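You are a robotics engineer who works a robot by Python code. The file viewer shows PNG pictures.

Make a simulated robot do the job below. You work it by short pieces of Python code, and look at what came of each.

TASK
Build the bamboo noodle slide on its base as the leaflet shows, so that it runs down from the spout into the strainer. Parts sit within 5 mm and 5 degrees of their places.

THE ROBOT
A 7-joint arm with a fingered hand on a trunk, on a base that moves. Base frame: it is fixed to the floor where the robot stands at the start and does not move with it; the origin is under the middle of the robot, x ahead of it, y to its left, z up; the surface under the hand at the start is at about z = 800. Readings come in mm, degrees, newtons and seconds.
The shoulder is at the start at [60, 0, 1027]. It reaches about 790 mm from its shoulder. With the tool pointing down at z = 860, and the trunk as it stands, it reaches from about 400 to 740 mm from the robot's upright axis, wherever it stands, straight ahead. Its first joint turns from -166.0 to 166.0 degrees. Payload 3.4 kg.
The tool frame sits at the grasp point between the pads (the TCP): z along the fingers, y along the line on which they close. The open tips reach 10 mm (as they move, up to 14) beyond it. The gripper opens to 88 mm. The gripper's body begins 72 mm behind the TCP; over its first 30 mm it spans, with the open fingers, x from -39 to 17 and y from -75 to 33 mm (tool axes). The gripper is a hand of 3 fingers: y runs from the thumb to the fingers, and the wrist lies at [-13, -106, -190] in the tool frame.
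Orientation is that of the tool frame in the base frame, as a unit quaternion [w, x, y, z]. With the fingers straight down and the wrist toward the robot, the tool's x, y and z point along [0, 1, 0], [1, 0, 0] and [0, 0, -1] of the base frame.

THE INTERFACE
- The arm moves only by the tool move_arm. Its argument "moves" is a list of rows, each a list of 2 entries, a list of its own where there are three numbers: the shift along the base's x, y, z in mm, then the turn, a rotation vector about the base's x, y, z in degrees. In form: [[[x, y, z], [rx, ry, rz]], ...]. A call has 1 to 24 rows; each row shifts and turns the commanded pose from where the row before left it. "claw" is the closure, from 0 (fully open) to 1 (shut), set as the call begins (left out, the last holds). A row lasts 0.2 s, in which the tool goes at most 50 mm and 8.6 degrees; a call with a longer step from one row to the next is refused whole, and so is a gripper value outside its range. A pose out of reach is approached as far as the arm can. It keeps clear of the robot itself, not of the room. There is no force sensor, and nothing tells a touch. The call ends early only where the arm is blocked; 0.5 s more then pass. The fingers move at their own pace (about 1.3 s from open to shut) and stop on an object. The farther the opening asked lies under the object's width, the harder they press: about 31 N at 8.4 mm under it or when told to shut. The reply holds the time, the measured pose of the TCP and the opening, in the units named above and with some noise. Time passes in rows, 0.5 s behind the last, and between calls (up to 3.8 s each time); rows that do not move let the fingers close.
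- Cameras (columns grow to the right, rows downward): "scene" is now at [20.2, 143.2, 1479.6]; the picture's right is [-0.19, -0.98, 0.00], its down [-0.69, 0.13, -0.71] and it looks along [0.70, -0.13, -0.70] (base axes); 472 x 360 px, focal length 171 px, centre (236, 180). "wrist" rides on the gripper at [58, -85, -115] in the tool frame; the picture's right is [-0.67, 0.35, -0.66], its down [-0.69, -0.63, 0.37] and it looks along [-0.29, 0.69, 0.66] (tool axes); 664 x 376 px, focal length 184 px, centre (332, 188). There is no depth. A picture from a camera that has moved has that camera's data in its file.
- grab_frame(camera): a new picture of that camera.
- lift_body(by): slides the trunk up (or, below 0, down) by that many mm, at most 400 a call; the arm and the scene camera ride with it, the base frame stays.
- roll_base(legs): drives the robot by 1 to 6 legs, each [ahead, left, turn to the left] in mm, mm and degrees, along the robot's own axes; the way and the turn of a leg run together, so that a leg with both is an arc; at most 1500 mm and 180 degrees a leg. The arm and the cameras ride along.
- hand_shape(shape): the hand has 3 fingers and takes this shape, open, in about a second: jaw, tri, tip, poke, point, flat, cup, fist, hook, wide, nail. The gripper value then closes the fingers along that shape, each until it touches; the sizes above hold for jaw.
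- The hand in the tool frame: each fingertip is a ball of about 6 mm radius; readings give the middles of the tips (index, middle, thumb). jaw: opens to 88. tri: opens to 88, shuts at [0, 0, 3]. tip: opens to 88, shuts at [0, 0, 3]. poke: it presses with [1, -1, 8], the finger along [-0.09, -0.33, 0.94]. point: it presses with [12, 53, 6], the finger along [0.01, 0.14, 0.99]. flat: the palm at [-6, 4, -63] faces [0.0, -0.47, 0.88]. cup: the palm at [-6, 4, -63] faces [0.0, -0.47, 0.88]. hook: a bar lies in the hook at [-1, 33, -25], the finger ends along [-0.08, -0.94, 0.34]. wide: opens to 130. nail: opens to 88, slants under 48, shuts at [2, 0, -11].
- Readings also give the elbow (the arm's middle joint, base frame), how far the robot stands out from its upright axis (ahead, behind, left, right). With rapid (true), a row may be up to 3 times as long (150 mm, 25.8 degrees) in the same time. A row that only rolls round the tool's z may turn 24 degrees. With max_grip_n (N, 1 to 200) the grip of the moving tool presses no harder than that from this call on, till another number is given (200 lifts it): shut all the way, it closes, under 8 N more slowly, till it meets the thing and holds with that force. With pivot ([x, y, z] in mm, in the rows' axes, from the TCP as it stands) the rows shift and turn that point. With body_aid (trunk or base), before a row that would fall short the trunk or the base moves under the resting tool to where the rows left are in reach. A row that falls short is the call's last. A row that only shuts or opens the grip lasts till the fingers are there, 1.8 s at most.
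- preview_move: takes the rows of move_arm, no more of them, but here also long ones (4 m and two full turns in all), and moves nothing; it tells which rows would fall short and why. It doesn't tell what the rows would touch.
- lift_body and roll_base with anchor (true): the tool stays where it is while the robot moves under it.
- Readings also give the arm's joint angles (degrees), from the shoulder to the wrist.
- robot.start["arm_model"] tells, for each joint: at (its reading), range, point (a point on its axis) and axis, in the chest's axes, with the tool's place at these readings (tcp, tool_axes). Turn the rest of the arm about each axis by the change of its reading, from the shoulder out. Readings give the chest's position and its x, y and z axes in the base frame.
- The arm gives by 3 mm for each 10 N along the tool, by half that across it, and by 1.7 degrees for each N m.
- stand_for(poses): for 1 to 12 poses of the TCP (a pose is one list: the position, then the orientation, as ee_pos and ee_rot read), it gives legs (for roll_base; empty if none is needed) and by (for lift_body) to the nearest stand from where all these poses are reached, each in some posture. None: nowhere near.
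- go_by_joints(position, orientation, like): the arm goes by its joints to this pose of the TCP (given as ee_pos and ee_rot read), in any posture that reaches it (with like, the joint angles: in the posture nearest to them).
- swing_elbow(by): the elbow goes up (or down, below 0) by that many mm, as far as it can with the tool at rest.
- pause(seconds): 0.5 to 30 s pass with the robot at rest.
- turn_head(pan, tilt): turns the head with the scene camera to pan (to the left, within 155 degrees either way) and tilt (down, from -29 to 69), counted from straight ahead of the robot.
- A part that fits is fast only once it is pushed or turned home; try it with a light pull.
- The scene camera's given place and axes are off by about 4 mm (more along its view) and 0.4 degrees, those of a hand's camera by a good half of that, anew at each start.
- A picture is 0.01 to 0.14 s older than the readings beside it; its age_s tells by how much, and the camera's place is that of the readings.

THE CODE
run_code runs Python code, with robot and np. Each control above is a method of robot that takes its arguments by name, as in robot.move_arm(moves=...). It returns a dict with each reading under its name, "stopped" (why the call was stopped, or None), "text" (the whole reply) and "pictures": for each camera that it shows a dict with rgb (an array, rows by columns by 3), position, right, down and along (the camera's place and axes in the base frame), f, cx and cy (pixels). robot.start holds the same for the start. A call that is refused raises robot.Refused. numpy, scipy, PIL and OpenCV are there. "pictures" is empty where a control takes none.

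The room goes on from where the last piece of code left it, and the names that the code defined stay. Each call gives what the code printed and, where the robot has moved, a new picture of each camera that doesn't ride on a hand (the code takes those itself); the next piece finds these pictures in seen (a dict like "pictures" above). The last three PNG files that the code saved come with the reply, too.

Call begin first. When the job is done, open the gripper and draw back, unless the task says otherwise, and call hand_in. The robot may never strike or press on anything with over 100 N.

Request:
begin()

```text
The code runs in /workdir/runs/start0.
t: 0.0
ee_pos: [425.6, -100.5, 1170.6]
ee_rot: [0.0, 0.707, 0.707, 0.0]
grip_width: 87.3
shape: jaw
fingertips: [[4.4, 48.7, 1.9], [-8.7, 49.7, 3.6], [-0.5, -49.3, 0.9]]
joint angles: [14.3, -11.9, -7.7, 94.8, 13.1, 62.9, -24.7]
elbow: [38.1, -0.2, 1289.8]
trunk travel left (down, up): [-500.0, 90.0]
robot x, y, heading: [-0.8, -2.4, 0.2]
stands out: [490.0, 245.0, 239.0, 237.0]
chest position: [0.6, 0.4, 1026.6]
chest axes: [[1.0, 0.0, 0.0006], [0.0, 1.0, -0.0004], [-0.0006, 0.0004, 1.0]]
head pan, tilt: [-10.8, 44.6]
at 0 s; pictures: scene
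```

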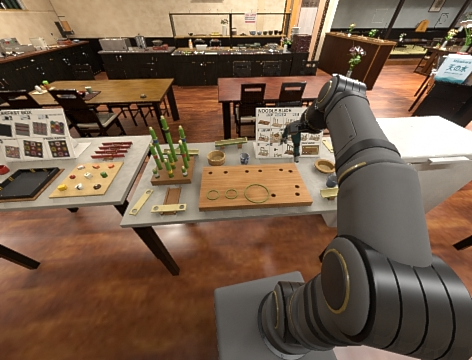

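```python
from PIL import Image
import json
print(robot.start.keys())
print(robot.start['arm_model'])
r=robot.grab_frame(camera='wrist')
print(r['text'])
p=r['pictures']['wrist']
print({k:v for k,v in p.items() if k!='rgb'})
Image.fromarray(p['rgb']).resize((1328,752),Image.LANCZOS).save('w.png')
s=robot.start['pictures']['scene']
print({k:v for k,v in s.items() if k!='rgb'})
Image.fromarray(s['rgb']).crop((100,90,380,250)).resize((1400,800),Image.LANCZOS).save('s.png')
```

```text
dict_keys(['stopped', 'text', 't', 'ee_pos', 'ee_rot', 'grip_width', 'shape', 'fingertips', 'joint angles', 'elbow', 'trunk travel left (down, up)', 'robot x, y, heading', 'stands out', 'chest position', 'chest axes', 'head pan, tilt', 'pictures', 'arm_model'])
{'at': [14.27, -11.91, -7.71, 94.78, 13.09, 62.86, -24.71], 'range': [[-164.0, 164.0], [-84.0, 118.0], [-147.0, 147.0], [2.0, 147.0], [-164.0, 164.0], [-115.0, 115.0], [-172.0, 172.0]], 'point': [[60.5, -0.4, -153.2], [60.6, -0.4, 0.3], [45.0, 3.5, 76.8], [39.8, 0.1, 262.1], [127.0, -36.2, 308.2], [321.4, -114.8, 333.8], [363.5, -114.8, 277.9]], 'axis': [[-0.0006, 0.0004, -1.0], [0.2464, 0.9692, 0.0002], [-0.1994, 0.0505, 0.9786], [0.3715, 0.928, 0.0279], [0.9202, -0.3721, 0.1215], [0.334, 0.9083, 0.2518], [0.6014, 0.0004, -0.799]], 'slides': [False, False, False, False, False, False, False], 'tcp': [427.2, -102.1, 144.0], 'tool_axes': [[0.0, 1.0, 0.0005], [1.0, 0.0, -0.0005], [-0.0005, 0.0005, -1.0]]}
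taken
{'position': array([ 340.6,  -42.5, 1286.5]), 'right': array([ 0.3471, -0.6706,  0.6555]), 'down': array([-0.6292, -0.6849, -0.3675]), 'along': array([ 0.6954, -0.2849, -0.6598]), 'f': 184.1, 'cx': 332.0, 'cy': 188.0, 'age_s': 0.043}
{'position': array([  20.2,  143.2, 1479.6]), 'right': array([-1.874e-01, -9.823e-01,  3.000e-04]), 'down': array([-0.6888,  0.1312, -0.713 ]), 'along': array([ 0.7003, -0.1338, -0.7012]), 'f': 171.1, 'cx': 236.0, 'cy': 180.0, 'age_s': 0.031}
at 0 s; pictures: w.png, s.png
```

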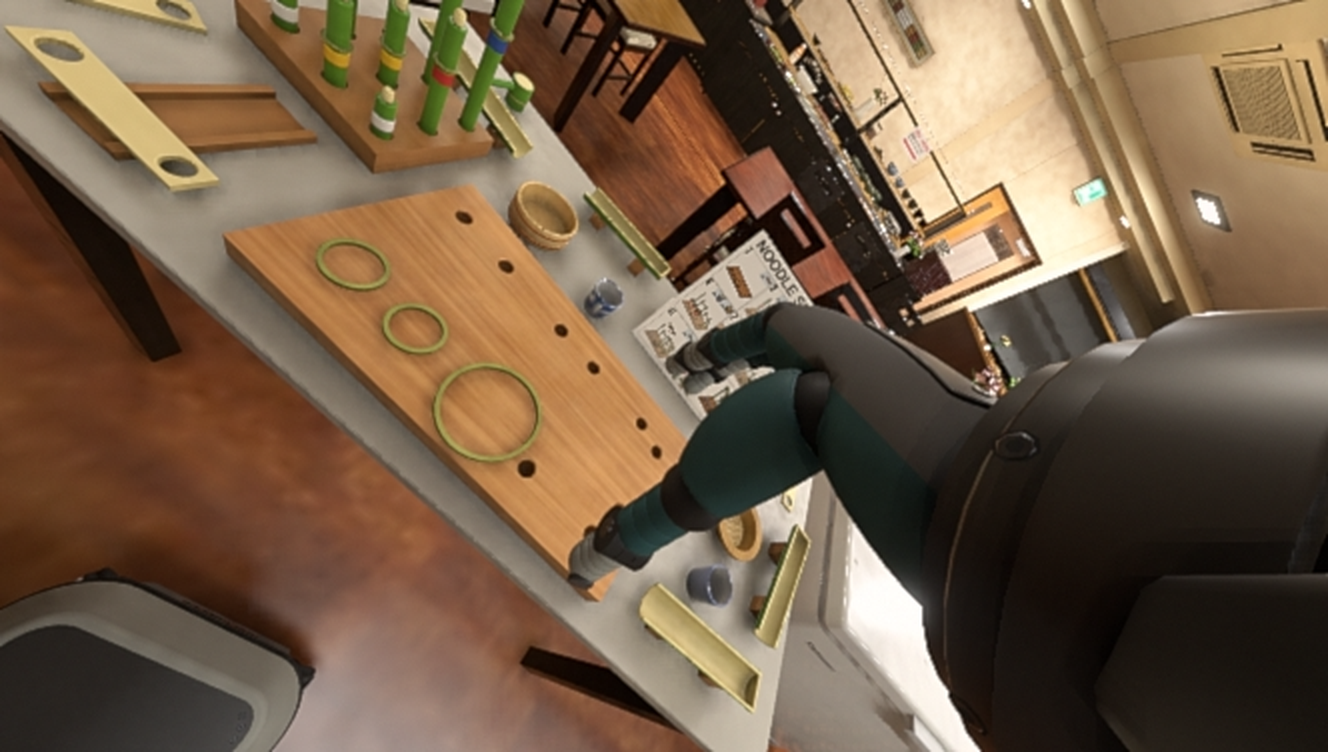

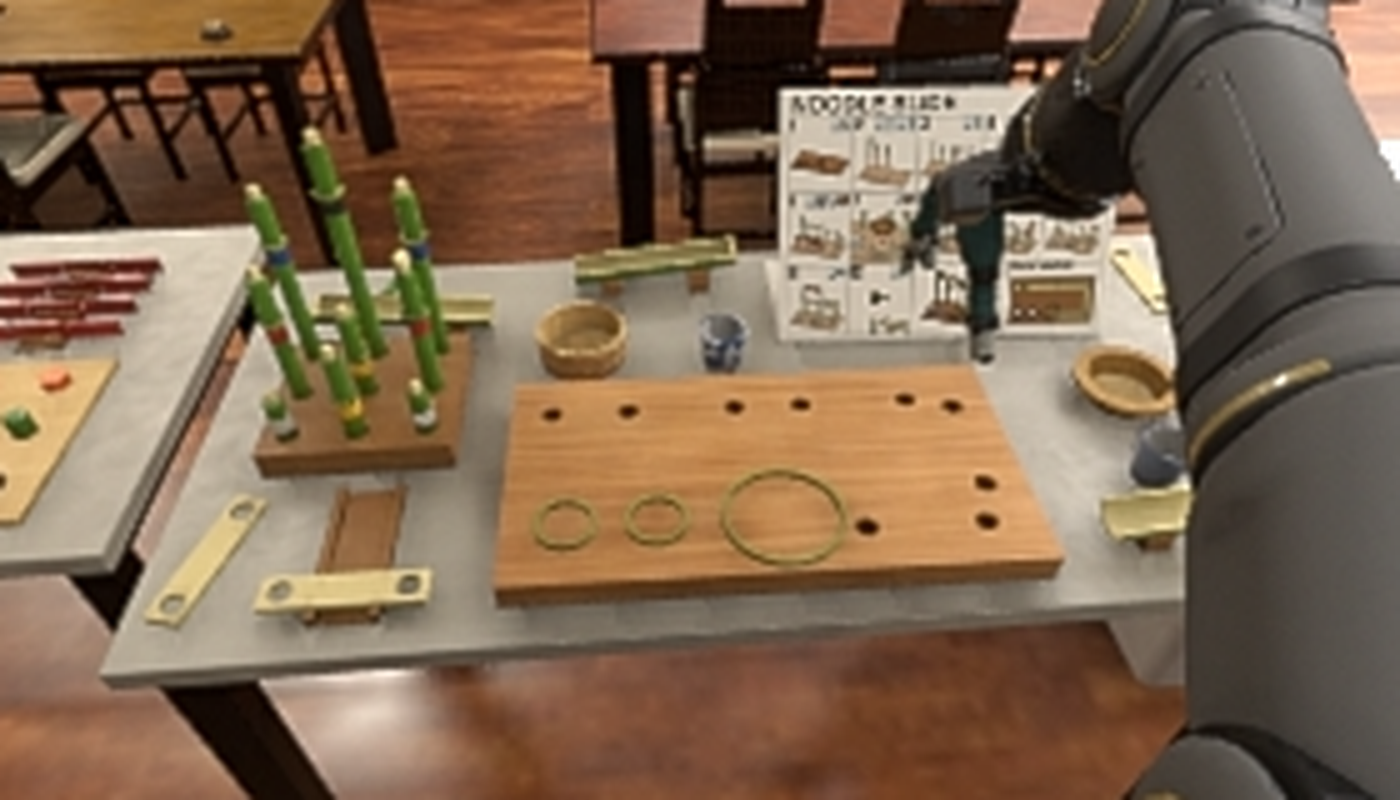

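```python
from scipy.spatial.transform import Rotation as Rot
import cv2
np.set_printoptions(precision=1,suppress=True,linewidth=150)
def q2R(q): return Rot.from_quat([q[1],q[2],q[3],q[0]]).as_matrix()
def R2q(R):
    q=Rot.from_matrix(R).as_quat(); return [q[3],q[0],q[1],q[2]]
def ray(p,u,v):
    d=p['along']+p['right']*(u-p['cx'])/p['f']+p['down']*(v-p['cy'])/p['f']
    return d/np.linalg.norm(d)
def onz(p,u,v,z):
    d=ray(p,u,v); return p['position']+d*(z-p['position'][2])/d[2]
def proj(p,X):
    X=np.asarray(X,float)-p['position']
    a=X@p['along']
    return np.stack([p['cx']+p['f']*(X@p['right'])/a,p['cy']+p['f']*(X@p['down'])/a],-1)
def tri(obs):
    A=np.zeros((3,3));b=np.zeros(3)
    for p,u,v in obs:
        d=ray(p,u,v);M=np.eye(3)-np.outer(d,d);A+=M;b+=M@p['position']
    X=np.linalg.solve(A,b)
    return X,[np.round(proj(p,X)-[u,v],1) for p,u,v in obs]
s0=s
def sc(x,y): return 100+x/5,90+y/5
for n,(x,y,z) in dict(leafBL=(780,340,800),leafBR=(1105,335,800),bFL=(497,590,825),bFR=(1062,562,825),bBL=(517,383,825),bBR=(972,366,825),tFL=(103,678,800),tFR=(1180,600,800),tB=(600,255,800),rackFL=(255,460,830),rackFR=(455,447,830),rackBR=(472,333,830)).items():
    print(n,onz(s0,*sc(x,y),z))
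```

```text
leafBL [ 875.4 -152.8  800. ]
leafBR [ 806.  -574.8  800. ]
bFL [522.5 221.5 825. ]
bFR [ 454.  -314.3  825. ]
bBL [821.4 186.9 825. ]
bBR [ 750.4 -356.7  825. ]
tFL [510.5 572.9 800. ]
tFR [ 406.9 -420.3  800. ]
tB [1123.8   52.6  800. ]
rackFL [739.1 468.8 830. ]
rackFR [719.3 258.6 830. ]
rackBR [924.  236.9 830. ]
at 0 s; pictures: none, as the robot has not moved
```

```python
ST={'r':robot.start}
def upd(r):
    if 'ee_pos' in r: ST['r']=r
    if r.get('stopped'): print('STOPPED:',r['stopped'])
    return r
def pose():
    r=ST['r']; return np.array(r['ee_pos'],float), q2R(r['ee_rot'])
def show(p,name,scale=2,box=None):
    im=Image.fromarray(p['rgb'])
    if box: im=im.crop(box)
    im.resize((int(im.width*scale),int(im.height*scale)),Image.LANCZOS).save(name)
def grab(c='wrist'):
    return robot.grab_frame(camera=c)['pictures'][c]
r=upd(robot.turn_head(pan=-45,tilt=45)); print(r['text'])
a=grab('scene'); show(a,'a.png',2.5)
r=upd(robot.turn_head(pan=0,tilt=69))
b=grab('scene'); show(b,'b.png',2.5)
r=upd(robot.turn_head(pan=15,tilt=42))
c=grab('scene'); show(c,'c.png',2.5)
print(b['position'],c['position'])
```

```text
t: 1.4
ee_pos: [425.9, -100.2, 1170.6]
ee_rot: [0.0, 0.707, 0.707, 0.001]
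grip_width: 87.3
shape: jaw
fingertips: [[4.4, 48.7, 1.9], [-8.7, 49.7, 3.6], [-0.5, -49.3, 0.9]]
joint angles: [14.2, -11.9, -7.7, 94.8, 13.1, 62.8, -24.7]
elbow: [38.1, -0.2, 1289.8]
trunk travel left (down, up): [-500.0, 90.0]
robot x, y, heading: [-0.8, -2.4, 0.2]
stands out: [490.0, 245.0, 237.0, 237.0]
chest position: [0.6, 0.4, 1026.6]
chest axes: [[1.0, 0.0, 0.0006], [0.0, 1.0, -0.0004], [-0.0006, 0.0004, 1.0]]
head pan, tilt: [-45.1, 45.0]
[  -4.5  158.6 1449.8] [  20.8  180.4 1483.2]
at 4 s; pictures: scene, a.png, b.png, c.png
```

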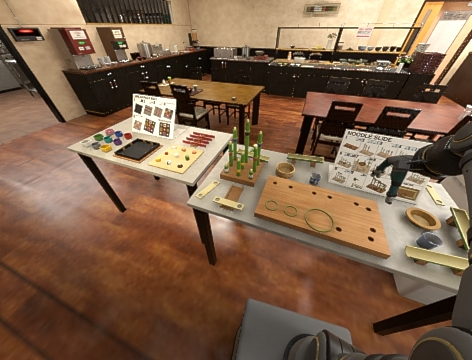

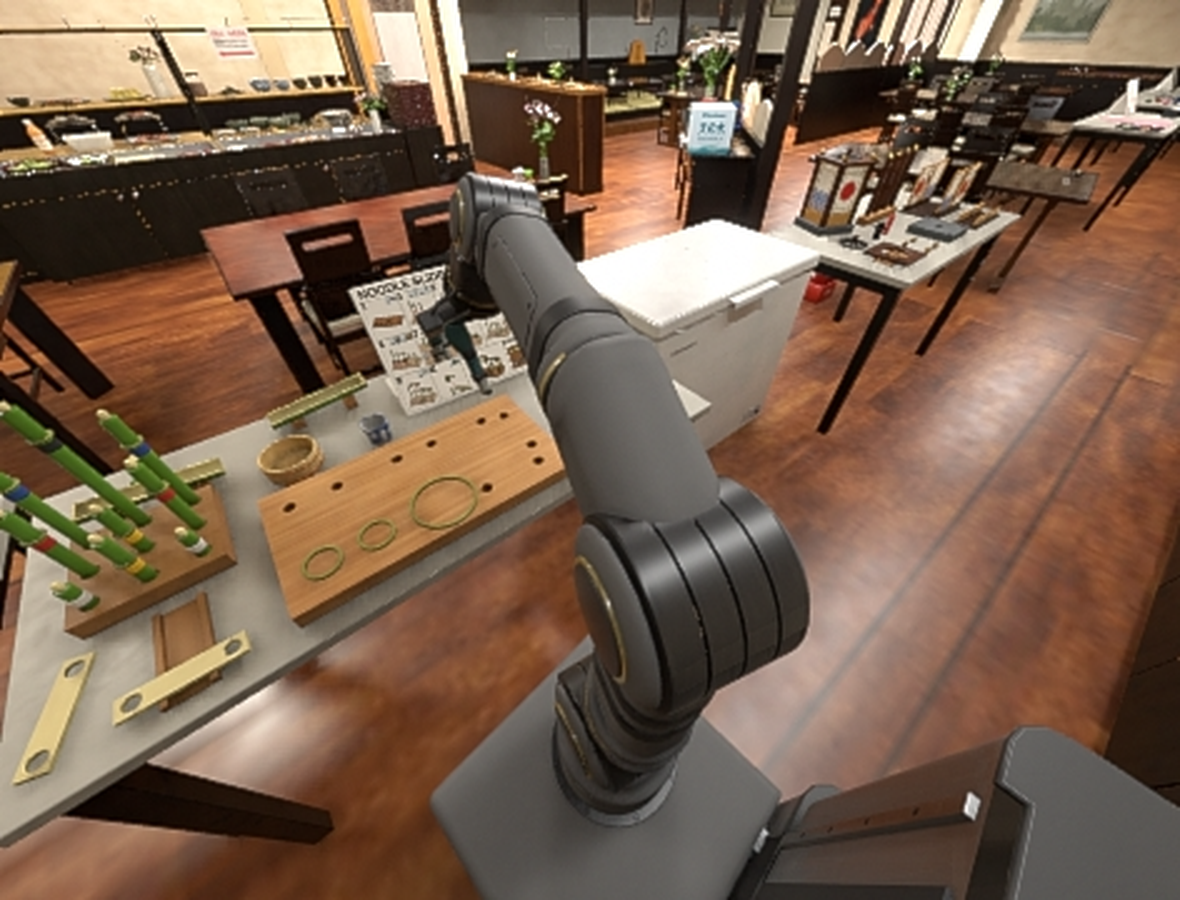

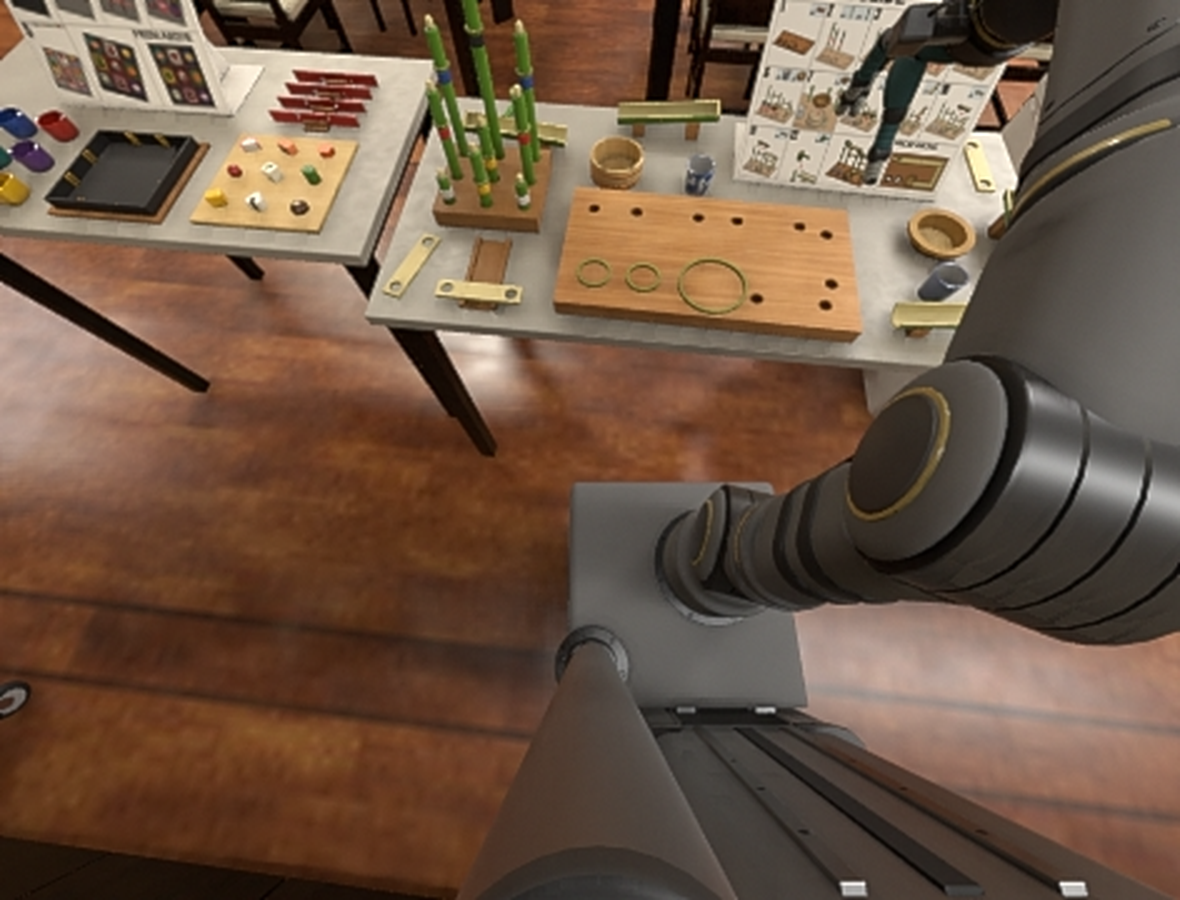

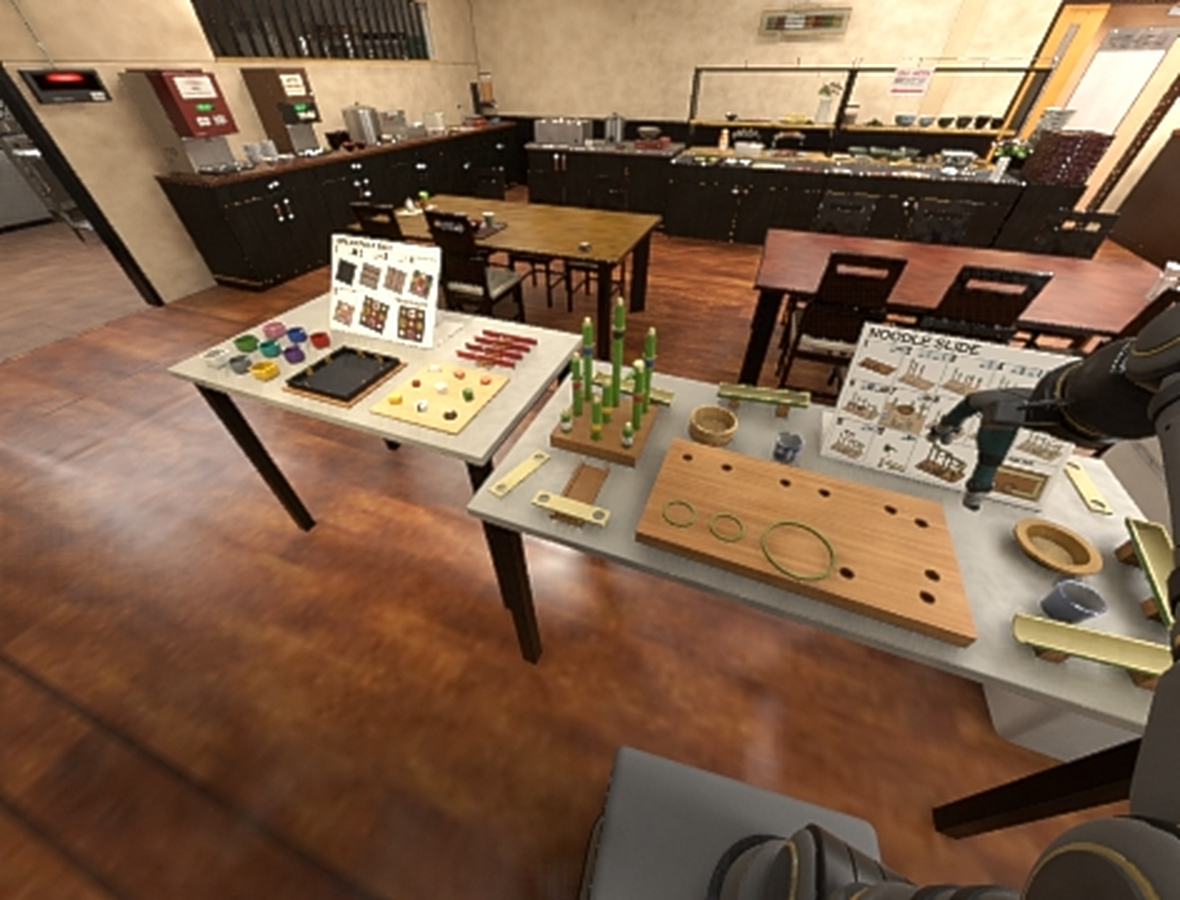

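```python
CAMP=np.array([58,-85,-115.]); 
w0=p
P0,R0=np.array(robot.start['ee_pos']),q2R(robot.start['ee_rot'])
print(R0.T@(w0['position']-P0), np.round(R0.T@w0['right'],4).tolist(),np.round(R0.T@w0['down'],4).tolist(),np.round(R0.T@w0['along'],4).tolist())
RC=np.stack([R0.T@w0['right'],R0.T@w0['down'],R0.T@w0['along']],1)
def rv(v): return Rot.from_rotvec(np.radians(v)).as_matrix()
def rows_to(P,R,Pf,Rf,step=40,astep=7.5):
    dP=np.asarray(P,float)-Pf; dR=np.degrees(Rot.from_matrix(R@Rf.T).as_rotvec())
    n=int(max(1,np.ceil(np.linalg.norm(dP)/step),np.ceil(np.linalg.norm(dR)/astep)))
    return [[(dP/n).tolist(),(dR/n).tolist()] for i in range(n)]
def brief(r=None):
    r=r or ST['r']
    print('t',r['t'],'pos',np.array(r['ee_pos']),'q',np.round(r['ee_rot'],3).tolist(),'w',r['grip_width'],'J',np.array(r['joint angles']),'elb',np.array(r['elbow']),'base',r['robot x, y, heading'],'chestz',r['chest position'][2])
def run_rows(rows,**kw):
    r=None
    for i in range(0,len(rows),24):
        r=upd(robot.move_arm(moves=rows[i:i+24],**kw))
        if r['stopped']: break
    return r
def go(P=None,R=None,step=40,astep=7.5,**kw):
    Pf,Rf=pose()
    if P is None:P=Pf
    if R is None:R=Rf
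    r=run_rows(rows_to(P,R,Pf,Rf,step,astep),**kw)
    Pn,Rn=pose()
    e=np.linalg.norm(Pn-P); ea=np.degrees(Rot.from_matrix(R@Rn.T).magnitude())
    if e>3 or ea>1.5: print('go err',Pn-P,round(ea,1))
    return r
def prev(P,R):
    Pf,Rf=pose()
    r=robot.preview_move(moves=rows_to(P,R,Pf,Rf,200,30)); return r['text']
RD=np.array([[0,1,0],[1,0,0],[0,0,-1.]])
for n,(x,y,z) in dict(pL=(575,483,740),pR=(770,483,740)).items(): print(n,onz(b,x/2.5,y/2.5,z))
# leaflet corners by triangulation
print(tri([(s0,*sc(780,90)),(w0,765/2,230/2)]))
print(tri([(s0,*sc(780,340)),(w0,632/2,332/2)]))
print(tri([(s0,*sc(497,590)),(w0,224/2,236/2)]))
print(tri([(s0,*sc(517,383)),(w0,474/2,184/2)]))
print(tri([(s0,*sc(867,526)),(w0,526/2,468/2)]))
print(tri([(s0,*sc(552,414)),(w0,463/2,217/2)]))
```

```text
[  58.   -85.  -115.9] [-0.6706, 0.3471, -0.6555] [-0.6849, -0.6292, 0.3675] [-0.2849, 0.6954, 0.6598]
pL [210.7 184.3 740. ]
pR [ 210.8 -152.9  740. ]
(array([1014.6, -169.6, 1068.8]), [array([ 0.1, -0.2]), array([-0.4,  0. ])])
(array([ 849.7, -142.9,  822.1]), [array([-0.1, -0.2]), array([-0.1,  0.4])])
(array([516.4, 221.9, 837.9]), [array([-0.5, -0.6]), array([-0.3,  1.9])])
(array([802.1, 186.2, 843.2]), [array([-0.1, -0.3]), array([-0.3,  0.6])])
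(array([ 521.6, -136.2,  840.7]), [array([-0.5, -0.2]), array([0.3, 1. ])])
(array([739.7, 150.9, 843.7]), [array([-0.1, -0.2]), array([-0.2,  0.5])])
at 4 s; pictures: none, as the robot has not moved
```

```python
r=upd(robot.roll_base(legs=[[70,-290,0],[0,0,-6.5]])); brief()
r=upd(robot.hand_shape(shape='fist'))
r=upd(robot.turn_head(pan=-10,tilt=42))
a=grab('scene'); show(a,'a.png',2.5)
def campose(C,R): return np.asarray(C,float)-R@CAMP
Rl=rv([0,0,-10])@rv([0,-20,0])@RD
print(Rl@RC)
LC=np.array([905,-365,945.]); LN=np.array([-0.82,0.11,0.56])
print(campose(LC+LN*260+[0,-60,0],Rl))
print(prev(campose(LC+LN*260+[0,-60,0],Rl),Rl))
```

```text
t 6.9 pos [ 481.  -437.3 1170.1] q [0.001, 0.747, 0.665, 0.001] w 87.4 J [ 14.2 -11.9  -7.7  94.8  13.1  62.8 -24.7] elb [ 108.6 -295.1 1291.4] base [67.2, -289.6, -6.5] chestz 1026.6
[[-0.  -0.6  0.8]
 [-0.7 -0.6 -0.4]
 [ 0.7 -0.6 -0.4]]
[ 799.1 -474.2 1011.6]
every row is in reach
fingertips at the last pose, as now bent (base frame): [[781.0, -467.0, 1057.0], [777.0, -480.0, 1055.0], [812.0, -461.0, 1033.0]]
at 10 s; pictures: scene, a.png
```

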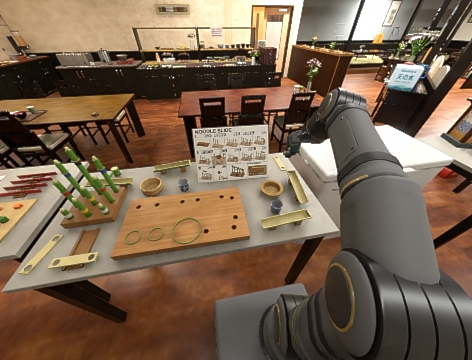

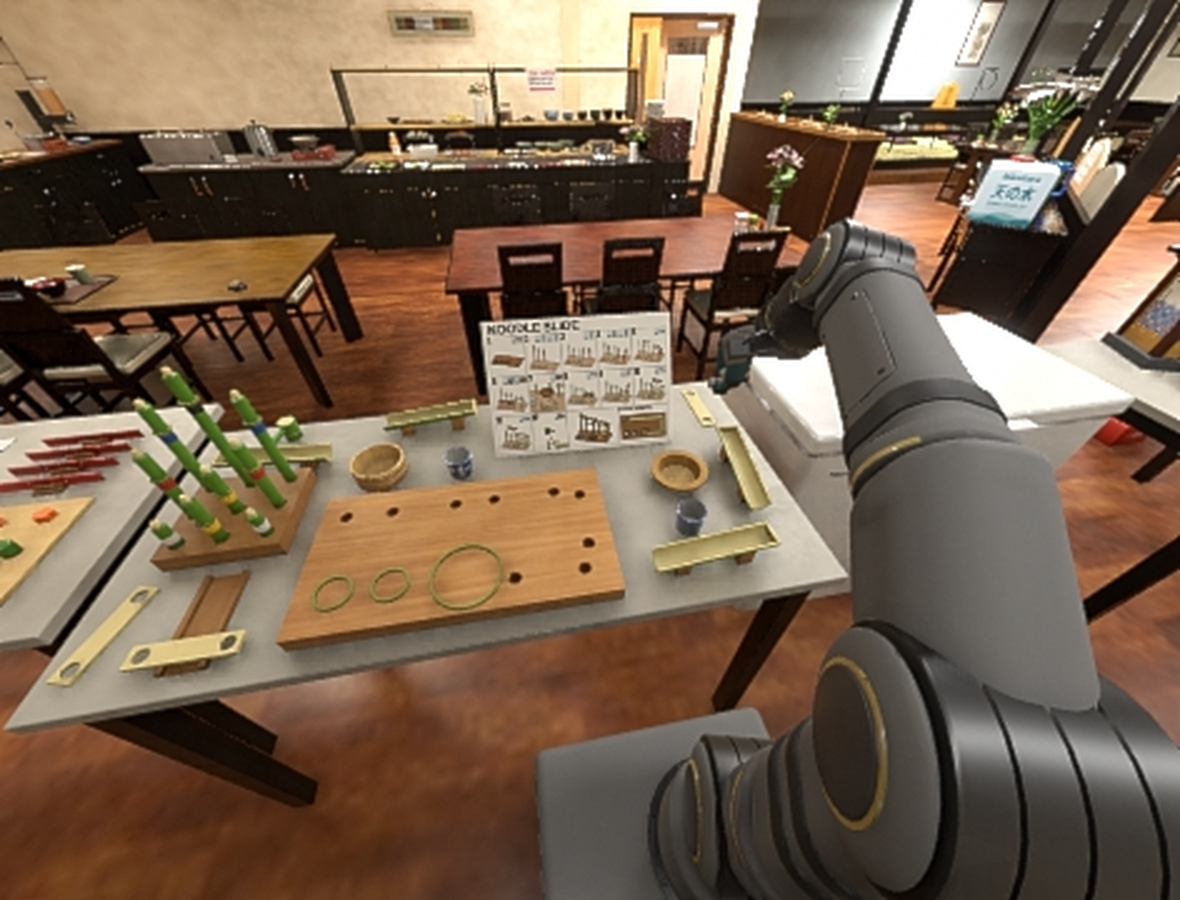

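```python
sA=a
go(campose(LC+LN*270+[0,-30,20],Rl),Rl); brief()
w=grab(); show(w,'w.png',2); wl1=w
```

```text
t 13.2 pos [ 792.6 -445.4 1038.1] q [0.131, 0.754, 0.634, 0.111] w 80.5 J [  6.2  43.4  -4.3  55.   15.3  25.6 -14.5] elb [ 330.3 -342.5 1195.8] base [67.2, -289.6, -6.4] chestz 1026.9
at 13 s; pictures: scene, w.png
```

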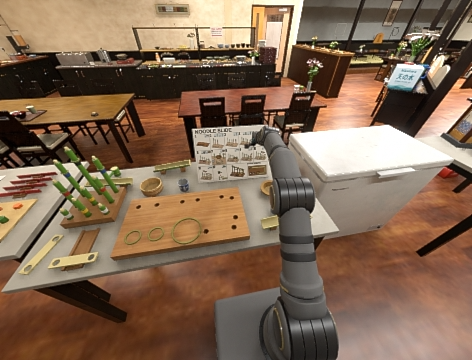

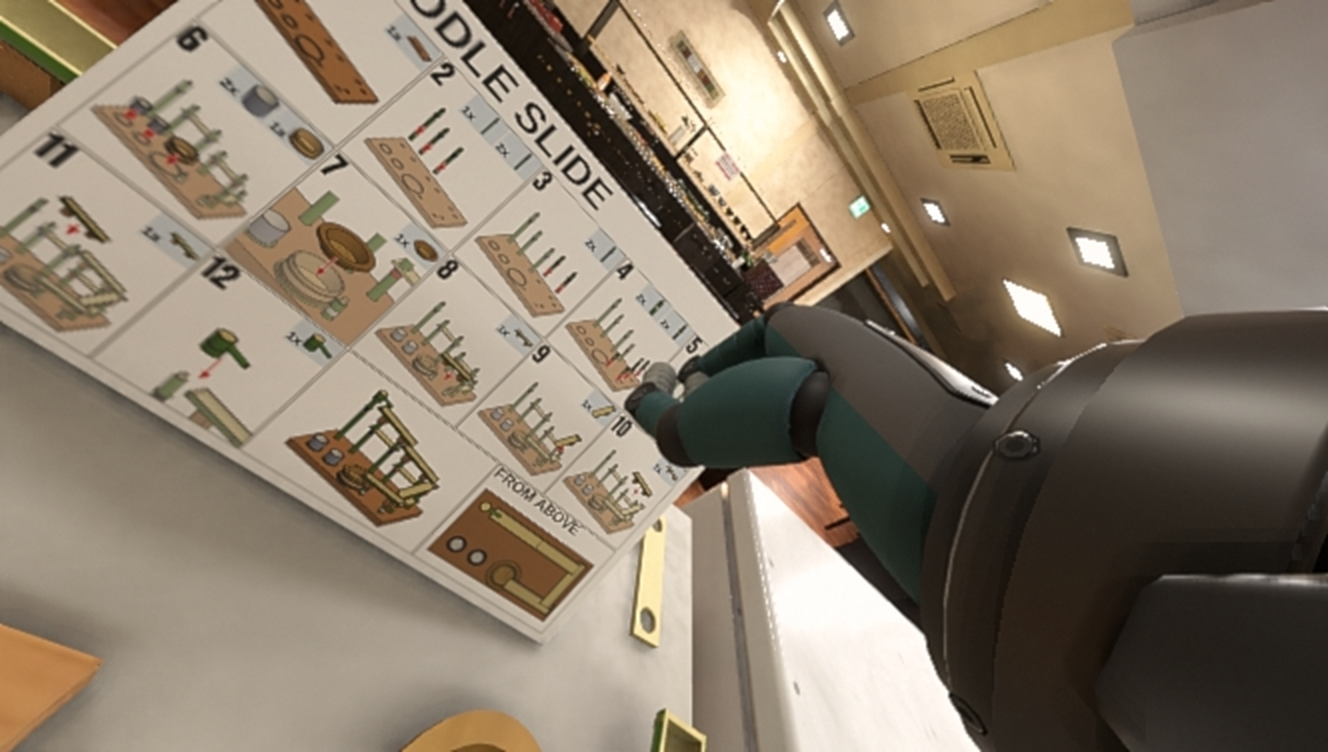

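```python
BR,e=tri([(sA,668/2.5,441/2.5),(wl1,542/2,643/2),(s0,*sc(1102,336))]);print(BR,e)
BL,e=tri([(s0,*sc(780,340)),(w0,632/2,332/2),(sA,497/2.5,456/2.5)]);print(BL,e)
TL,e=tri([(s0,*sc(780,90)),(w0,765/2,230/2),(sA,479/2.5,322/2.5)]);print(TL,e)
LU=(BR-BL); LW=np.linalg.norm(LU); LU/=LW
LV=TL-BL; LV-=LU*(LV@LU); LH=np.linalg.norm(LV); LV/=LH
LN=np.cross(LU,LV); print(LW,LH,LN*100)
def rect(p,O,U,V,ur,vr,s):
    us=np.arange(ur[0],ur[1],1/s); vs=np.arange(vr[1],vr[0],-1/s)
    X=O+us[None,:,None]*U+vs[:,None,None]*V
    uv=proj(p,X).astype(np.float32)
    behind=((X-p['position'])@p['along'])<=1
    uv[behind]=-100
    return cv2.remap(p['rgb'],uv[...,0]-0.5,uv[...,1]-0.5,cv2.INTER_CUBIC)
Image.fromarray(rect(wl1,BL,LU,LV,(-10,LW+10),(-10,LH+10),3)).save('r.png')
```

```text
[ 801.6 -557.   807.8] [array([0.9, 0.1]), array([-0.3,  2.1]), array([-1.1, -0.5])]
[ 869.1 -148.7  806.2] [array([-0.3, -0.1]), array([0.5, 0.5]), array([-0.2,  0.2])]
[1009.3 -168.  1070.9] [array([ 0.2, -0.2]), array([-0.4, -0.2]), array([0.1, 0.1])]
413.9274947411466 300.22205978179255 [-87.   14.6  47.2]
at 13 s; pictures: r.png
```

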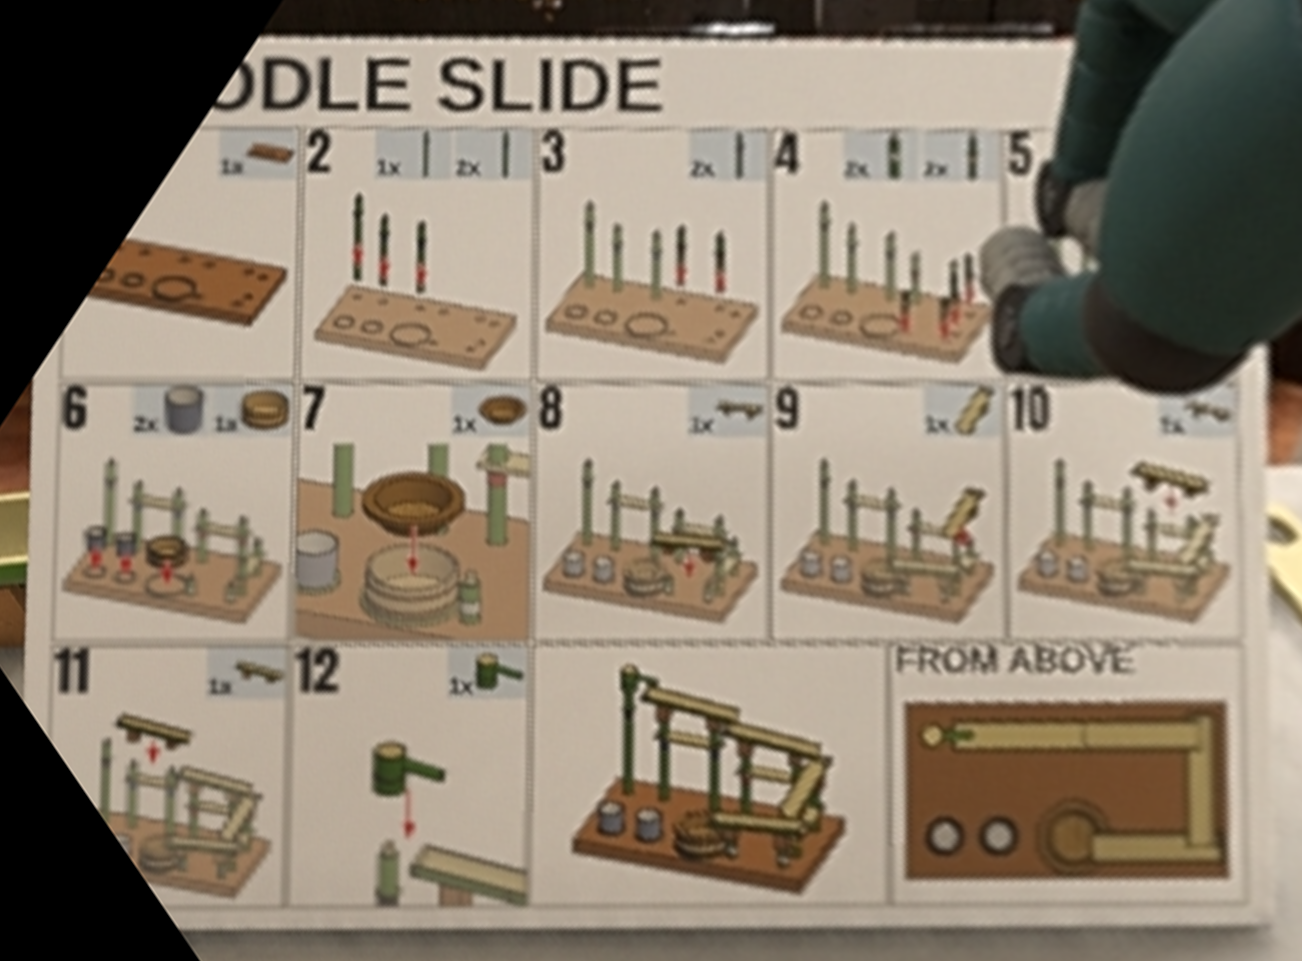

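```python
def minrot(a,b):
    a=a/np.linalg.norm(a);b=b/np.linalg.norm(b);c=np.cross(a,b);s=np.linalg.norm(c)
    return Rot.from_rotvec(c/s*np.arctan2(s,a@b)).as_matrix() if s>1e-9 else np.eye(3)
dcam=np.array([-np.sin(np.radians(38)),0,np.cos(np.radians(38))])
Rl2=minrot(Rl@RC@dcam,-LN)@Rl
print(Rl2)
def leafpose(u,v,d): return campose(BL+LU*u+LV*v+LN*d,Rl2)
hand=np.array([[x,y,z] for x in(-24,23) for y in(-44,35) for z in(-109,-10)]+[[x,y,z] for x in(-39,17) for y in(-75,33) for z in(-102,-72)])
print('clear',(((leafpose(100,200,150)+hand@Rl2.T)-BL)@LN).min())
for u,v in[(120,220),(340,220),(340,130),(120,130),(240,60)]:
    print(leafpose(u,v,150),prev(leafpose(u,v,150),Rl2)[:200])
```

```text
[[ 0.3  0.7  0.6]
 [ 0.9 -0.2 -0.3]
 [-0.1  0.7 -0.7]]
clear 19.515712908204232
[ 932.5 -365.6 1045.9] would fall short: row 1 (row 1: the arm is stretched; short by 61.0 mm and 9.0 degrees; no clear posture reaches the last pose from here; it does with the base 100.0 mm ahead and 0.0 to the left; with
[ 896.6 -582.6 1046.8] would fall short: row 1 (row 1: the arm is stretched; short by 81.0 mm and 11.0 degrees; no clear posture reaches the last pose from here; it does with the base 100.0 mm ahead and 0.0 to the left; wit
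[ 854.7 -576.   967.4] every row is in reach
fingertips at the last pose, as now bent (base frame): [[823.0, -556.0, 1000.0], [817.0, -568.0, 999.0], [861.0, -558.0, 988.0]]
[ 890.5 -358.9  966.5] every row is in reach
fingertips at the last pose, as now bent (base frame): [[859.0, -339.0, 999.0], [853.0, -351.0, 998.0], [896.0, -341.0, 987.0]]
[ 838.4 -472.2  905.3] every row is in reach
fingertips at the last pose, as now bent (base frame): [[806.0, -453.0, 938.0], [801.0, -465.0, 937.0], [844.0, -455.0, 926.0]]
at 13 s; pictures: scene
```

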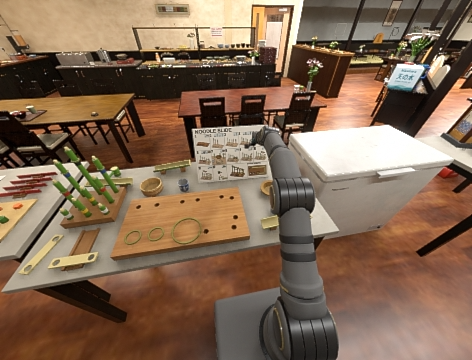

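```python
go(leafpose(300,170,260),Rl2); brief()
r=upd(robot.roll_base(legs=[[65,-20,0]])); brief()
LP={}
for u,v in[(330,215),(200,215)]:
    print(prev(leafpose(u,v,165),Rl2)[:100])
go(leafpose(330,200,170),Rl2); brief(); w=grab(); LP[(330,200)]=w
show(w,'w.png',2)
Image.fromarray(rect(w,BL,LU,LV,(230,LW+10),(120,LH-20),6)).save('r.png')
```

```text
go err [-0.3  0.3 -3.2] 0.5
t 14.8 pos [ 783.9 -523.2 1051.2] q [0.307, 0.76, 0.54, 0.189] w 80.5 J [ 18.5  38.2   7.8  74.9  12.6 -12.6 -19.4] elb [ 302.6 -370.7 1211.6] base [67.2, -289.6, -6.4] chestz 1026.9
t 16.0 pos [ 846.1 -551.4 1051.2] q [0.308, 0.761, 0.539, 0.188] w 80.5 J [ 18.5  38.2   7.8  74.9  12.7 -12.5 -19.4] elb [ 363.3 -398.2 1212.4] base [135.0, -315.5, -6.7] chestz 1026.4
every row is in reach
fingertips at the last pose, as now bent (base frame): [[852.0, -551.0, 1083.0
every row is in reach
fingertips at the last pose, as now bent (base frame): [[873.0, -422.0, 1083.0
t 17.3 pos [ 871.1 -567.1 1039.1] q [0.308, 0.761, 0.541, 0.183] w 80.5 J [ 17.5  46.4   6.2  63.4  12.8  -8.8 -20. ] elb [ 384.9 -408.  1181.2] base [134.9, -315.4, -6.7] chestz 1026.4
at 17 s; pictures: scene, w.png, r.png
```

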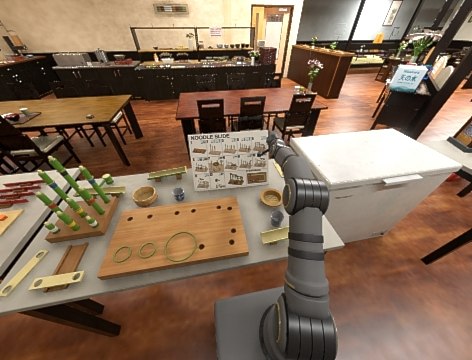

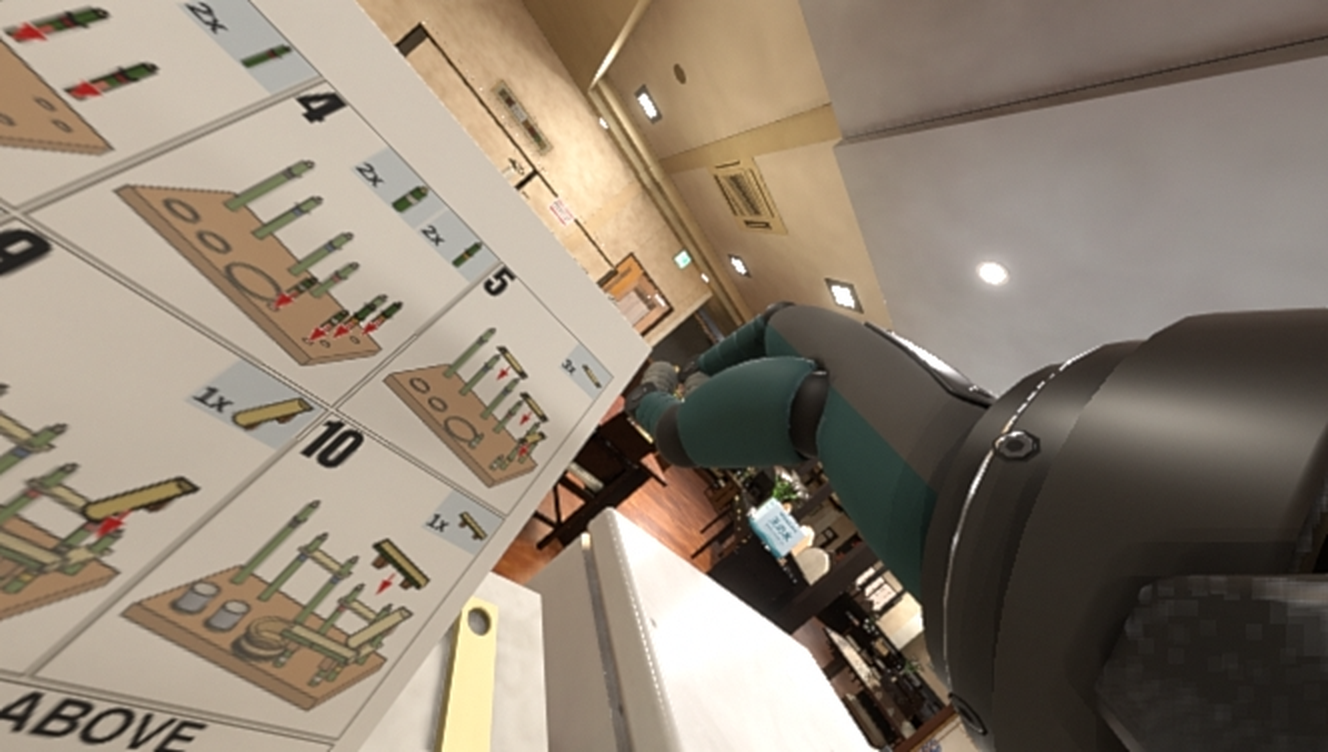

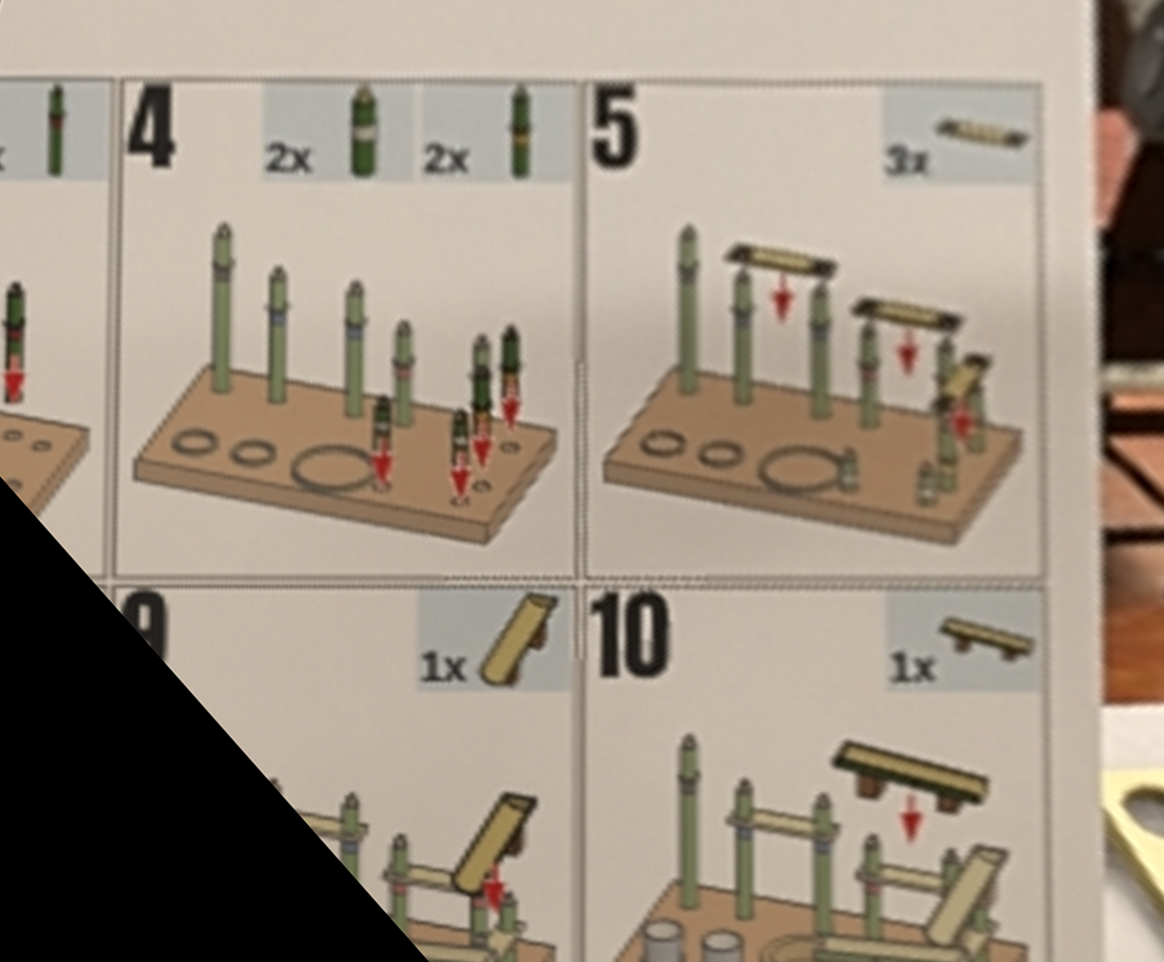

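```python
for u,v in[(400,225),(320,240),(170,235),(170,160),(280,160),(390,160),(380,85),(255,85),(140,85)]:
    go(leafpose(u,v,168),Rl2); LP[(u,v)]=grab()
go(leafpose(200,150,260),Rl2)
def mosaic(ur,vr,s):
    best=None
    us=np.arange(ur[0],ur[1],1/s); vs=np.arange(vr[1],vr[0],-1/s)
    X=BL+us[None,:,None]*LU+vs[:,None,None]*LV
    for k,p in LP.items():
        im=rect(p,BL,LU,LV,ur,vr,s); uv=proj(p,X)
        dep=(X-p['position'])@p['along']
        sc_=1/dep*((uv[...,0]>2)&(uv[...,0]<300)&(uv[...,1]>2)&(uv[...,1]<374))
        if best is None: best=sc_;out=im
        else:
            m=sc_>best; out[m]=im[m]; best[m]=sc_[m]
    return out
Image.fromarray(mosaic((0,LW),(180,270),4)).save('r1.png')
Image.fromarray(mosaic((0,LW),(90,185),4)).save('r2.png')
Image.fromarray(mosaic((0,LW),(0,95),4)).save('r3.png')
```

```text
go err [-0.4 -4.8  0.3] 0.4
go err [-1.6  1.3  3.7] 0.3
at 32 s; pictures: scene, r1.png, r2.png, r3.png
```

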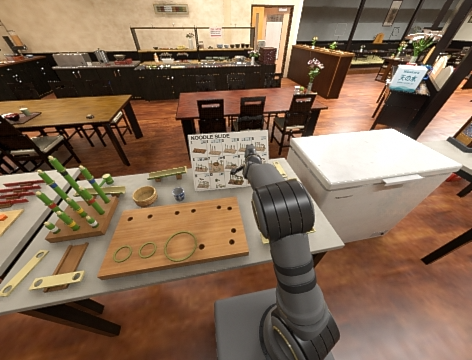

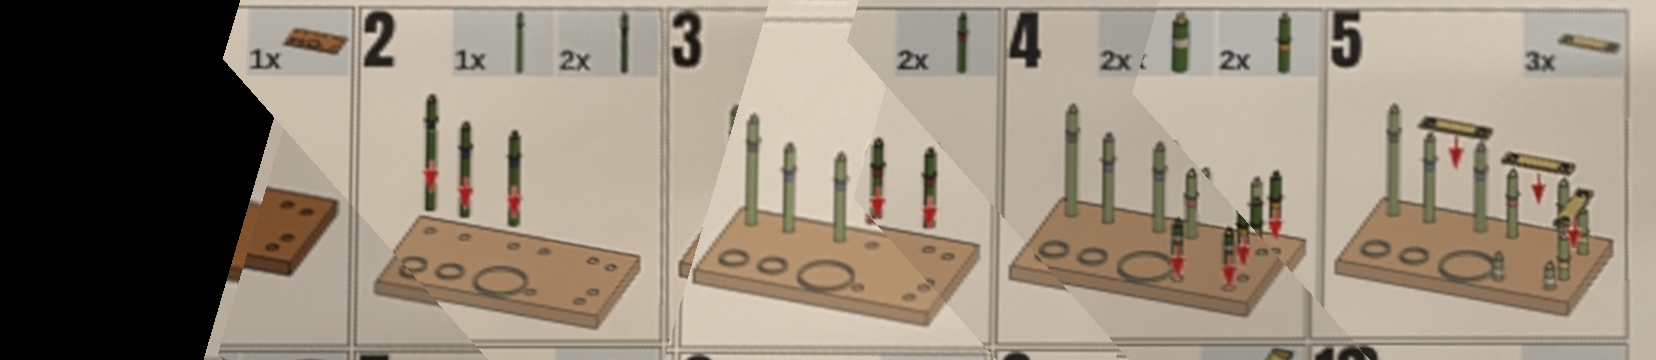

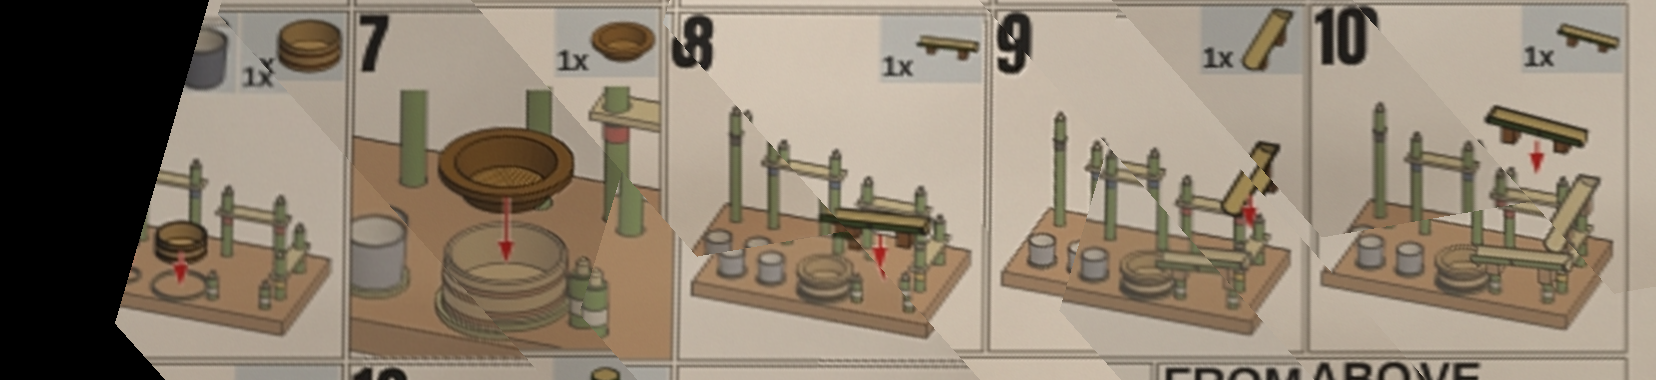

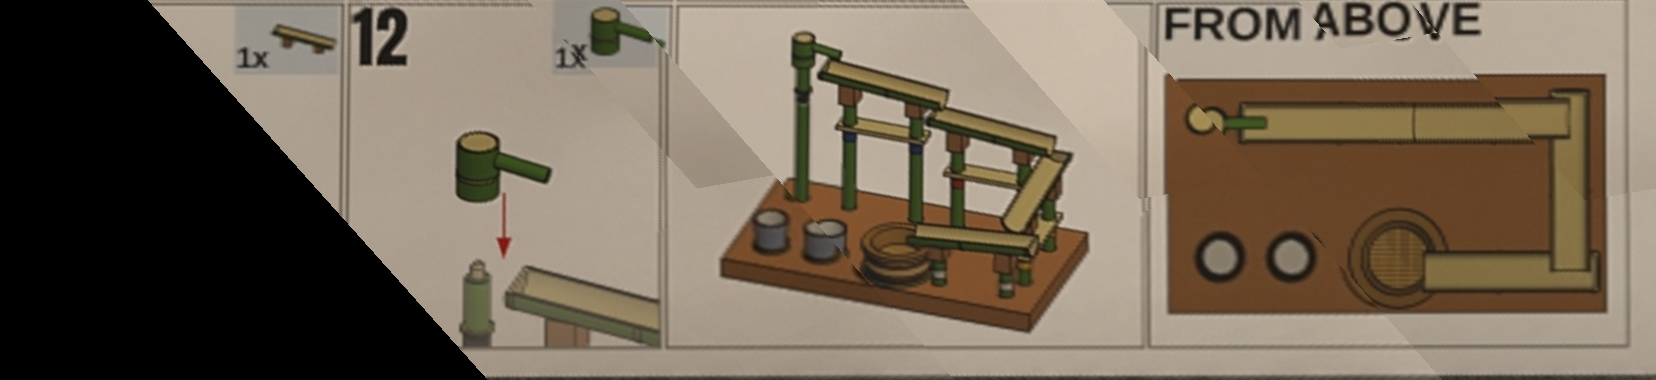

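```python
Image.fromarray(rect(LP[(255,85)],BL,LU,LV,(160,295),(0,100),9)).save('r1.png')
Image.fromarray(rect(LP[(380,85)],BL,LU,LV,(280,415),(0,100),9)).save('r2.png')
Image.fromarray(np.hstack([rect(LP[(280,160)],BL,LU,LV,(220,330),(90,190),7),rect(LP[(170,160)],BL,LU,LV,(150,260),(90,190),7)])).save('r3.png')
```

```text
at 32 s; pictures: r1.png, r2.png, r3.png
```

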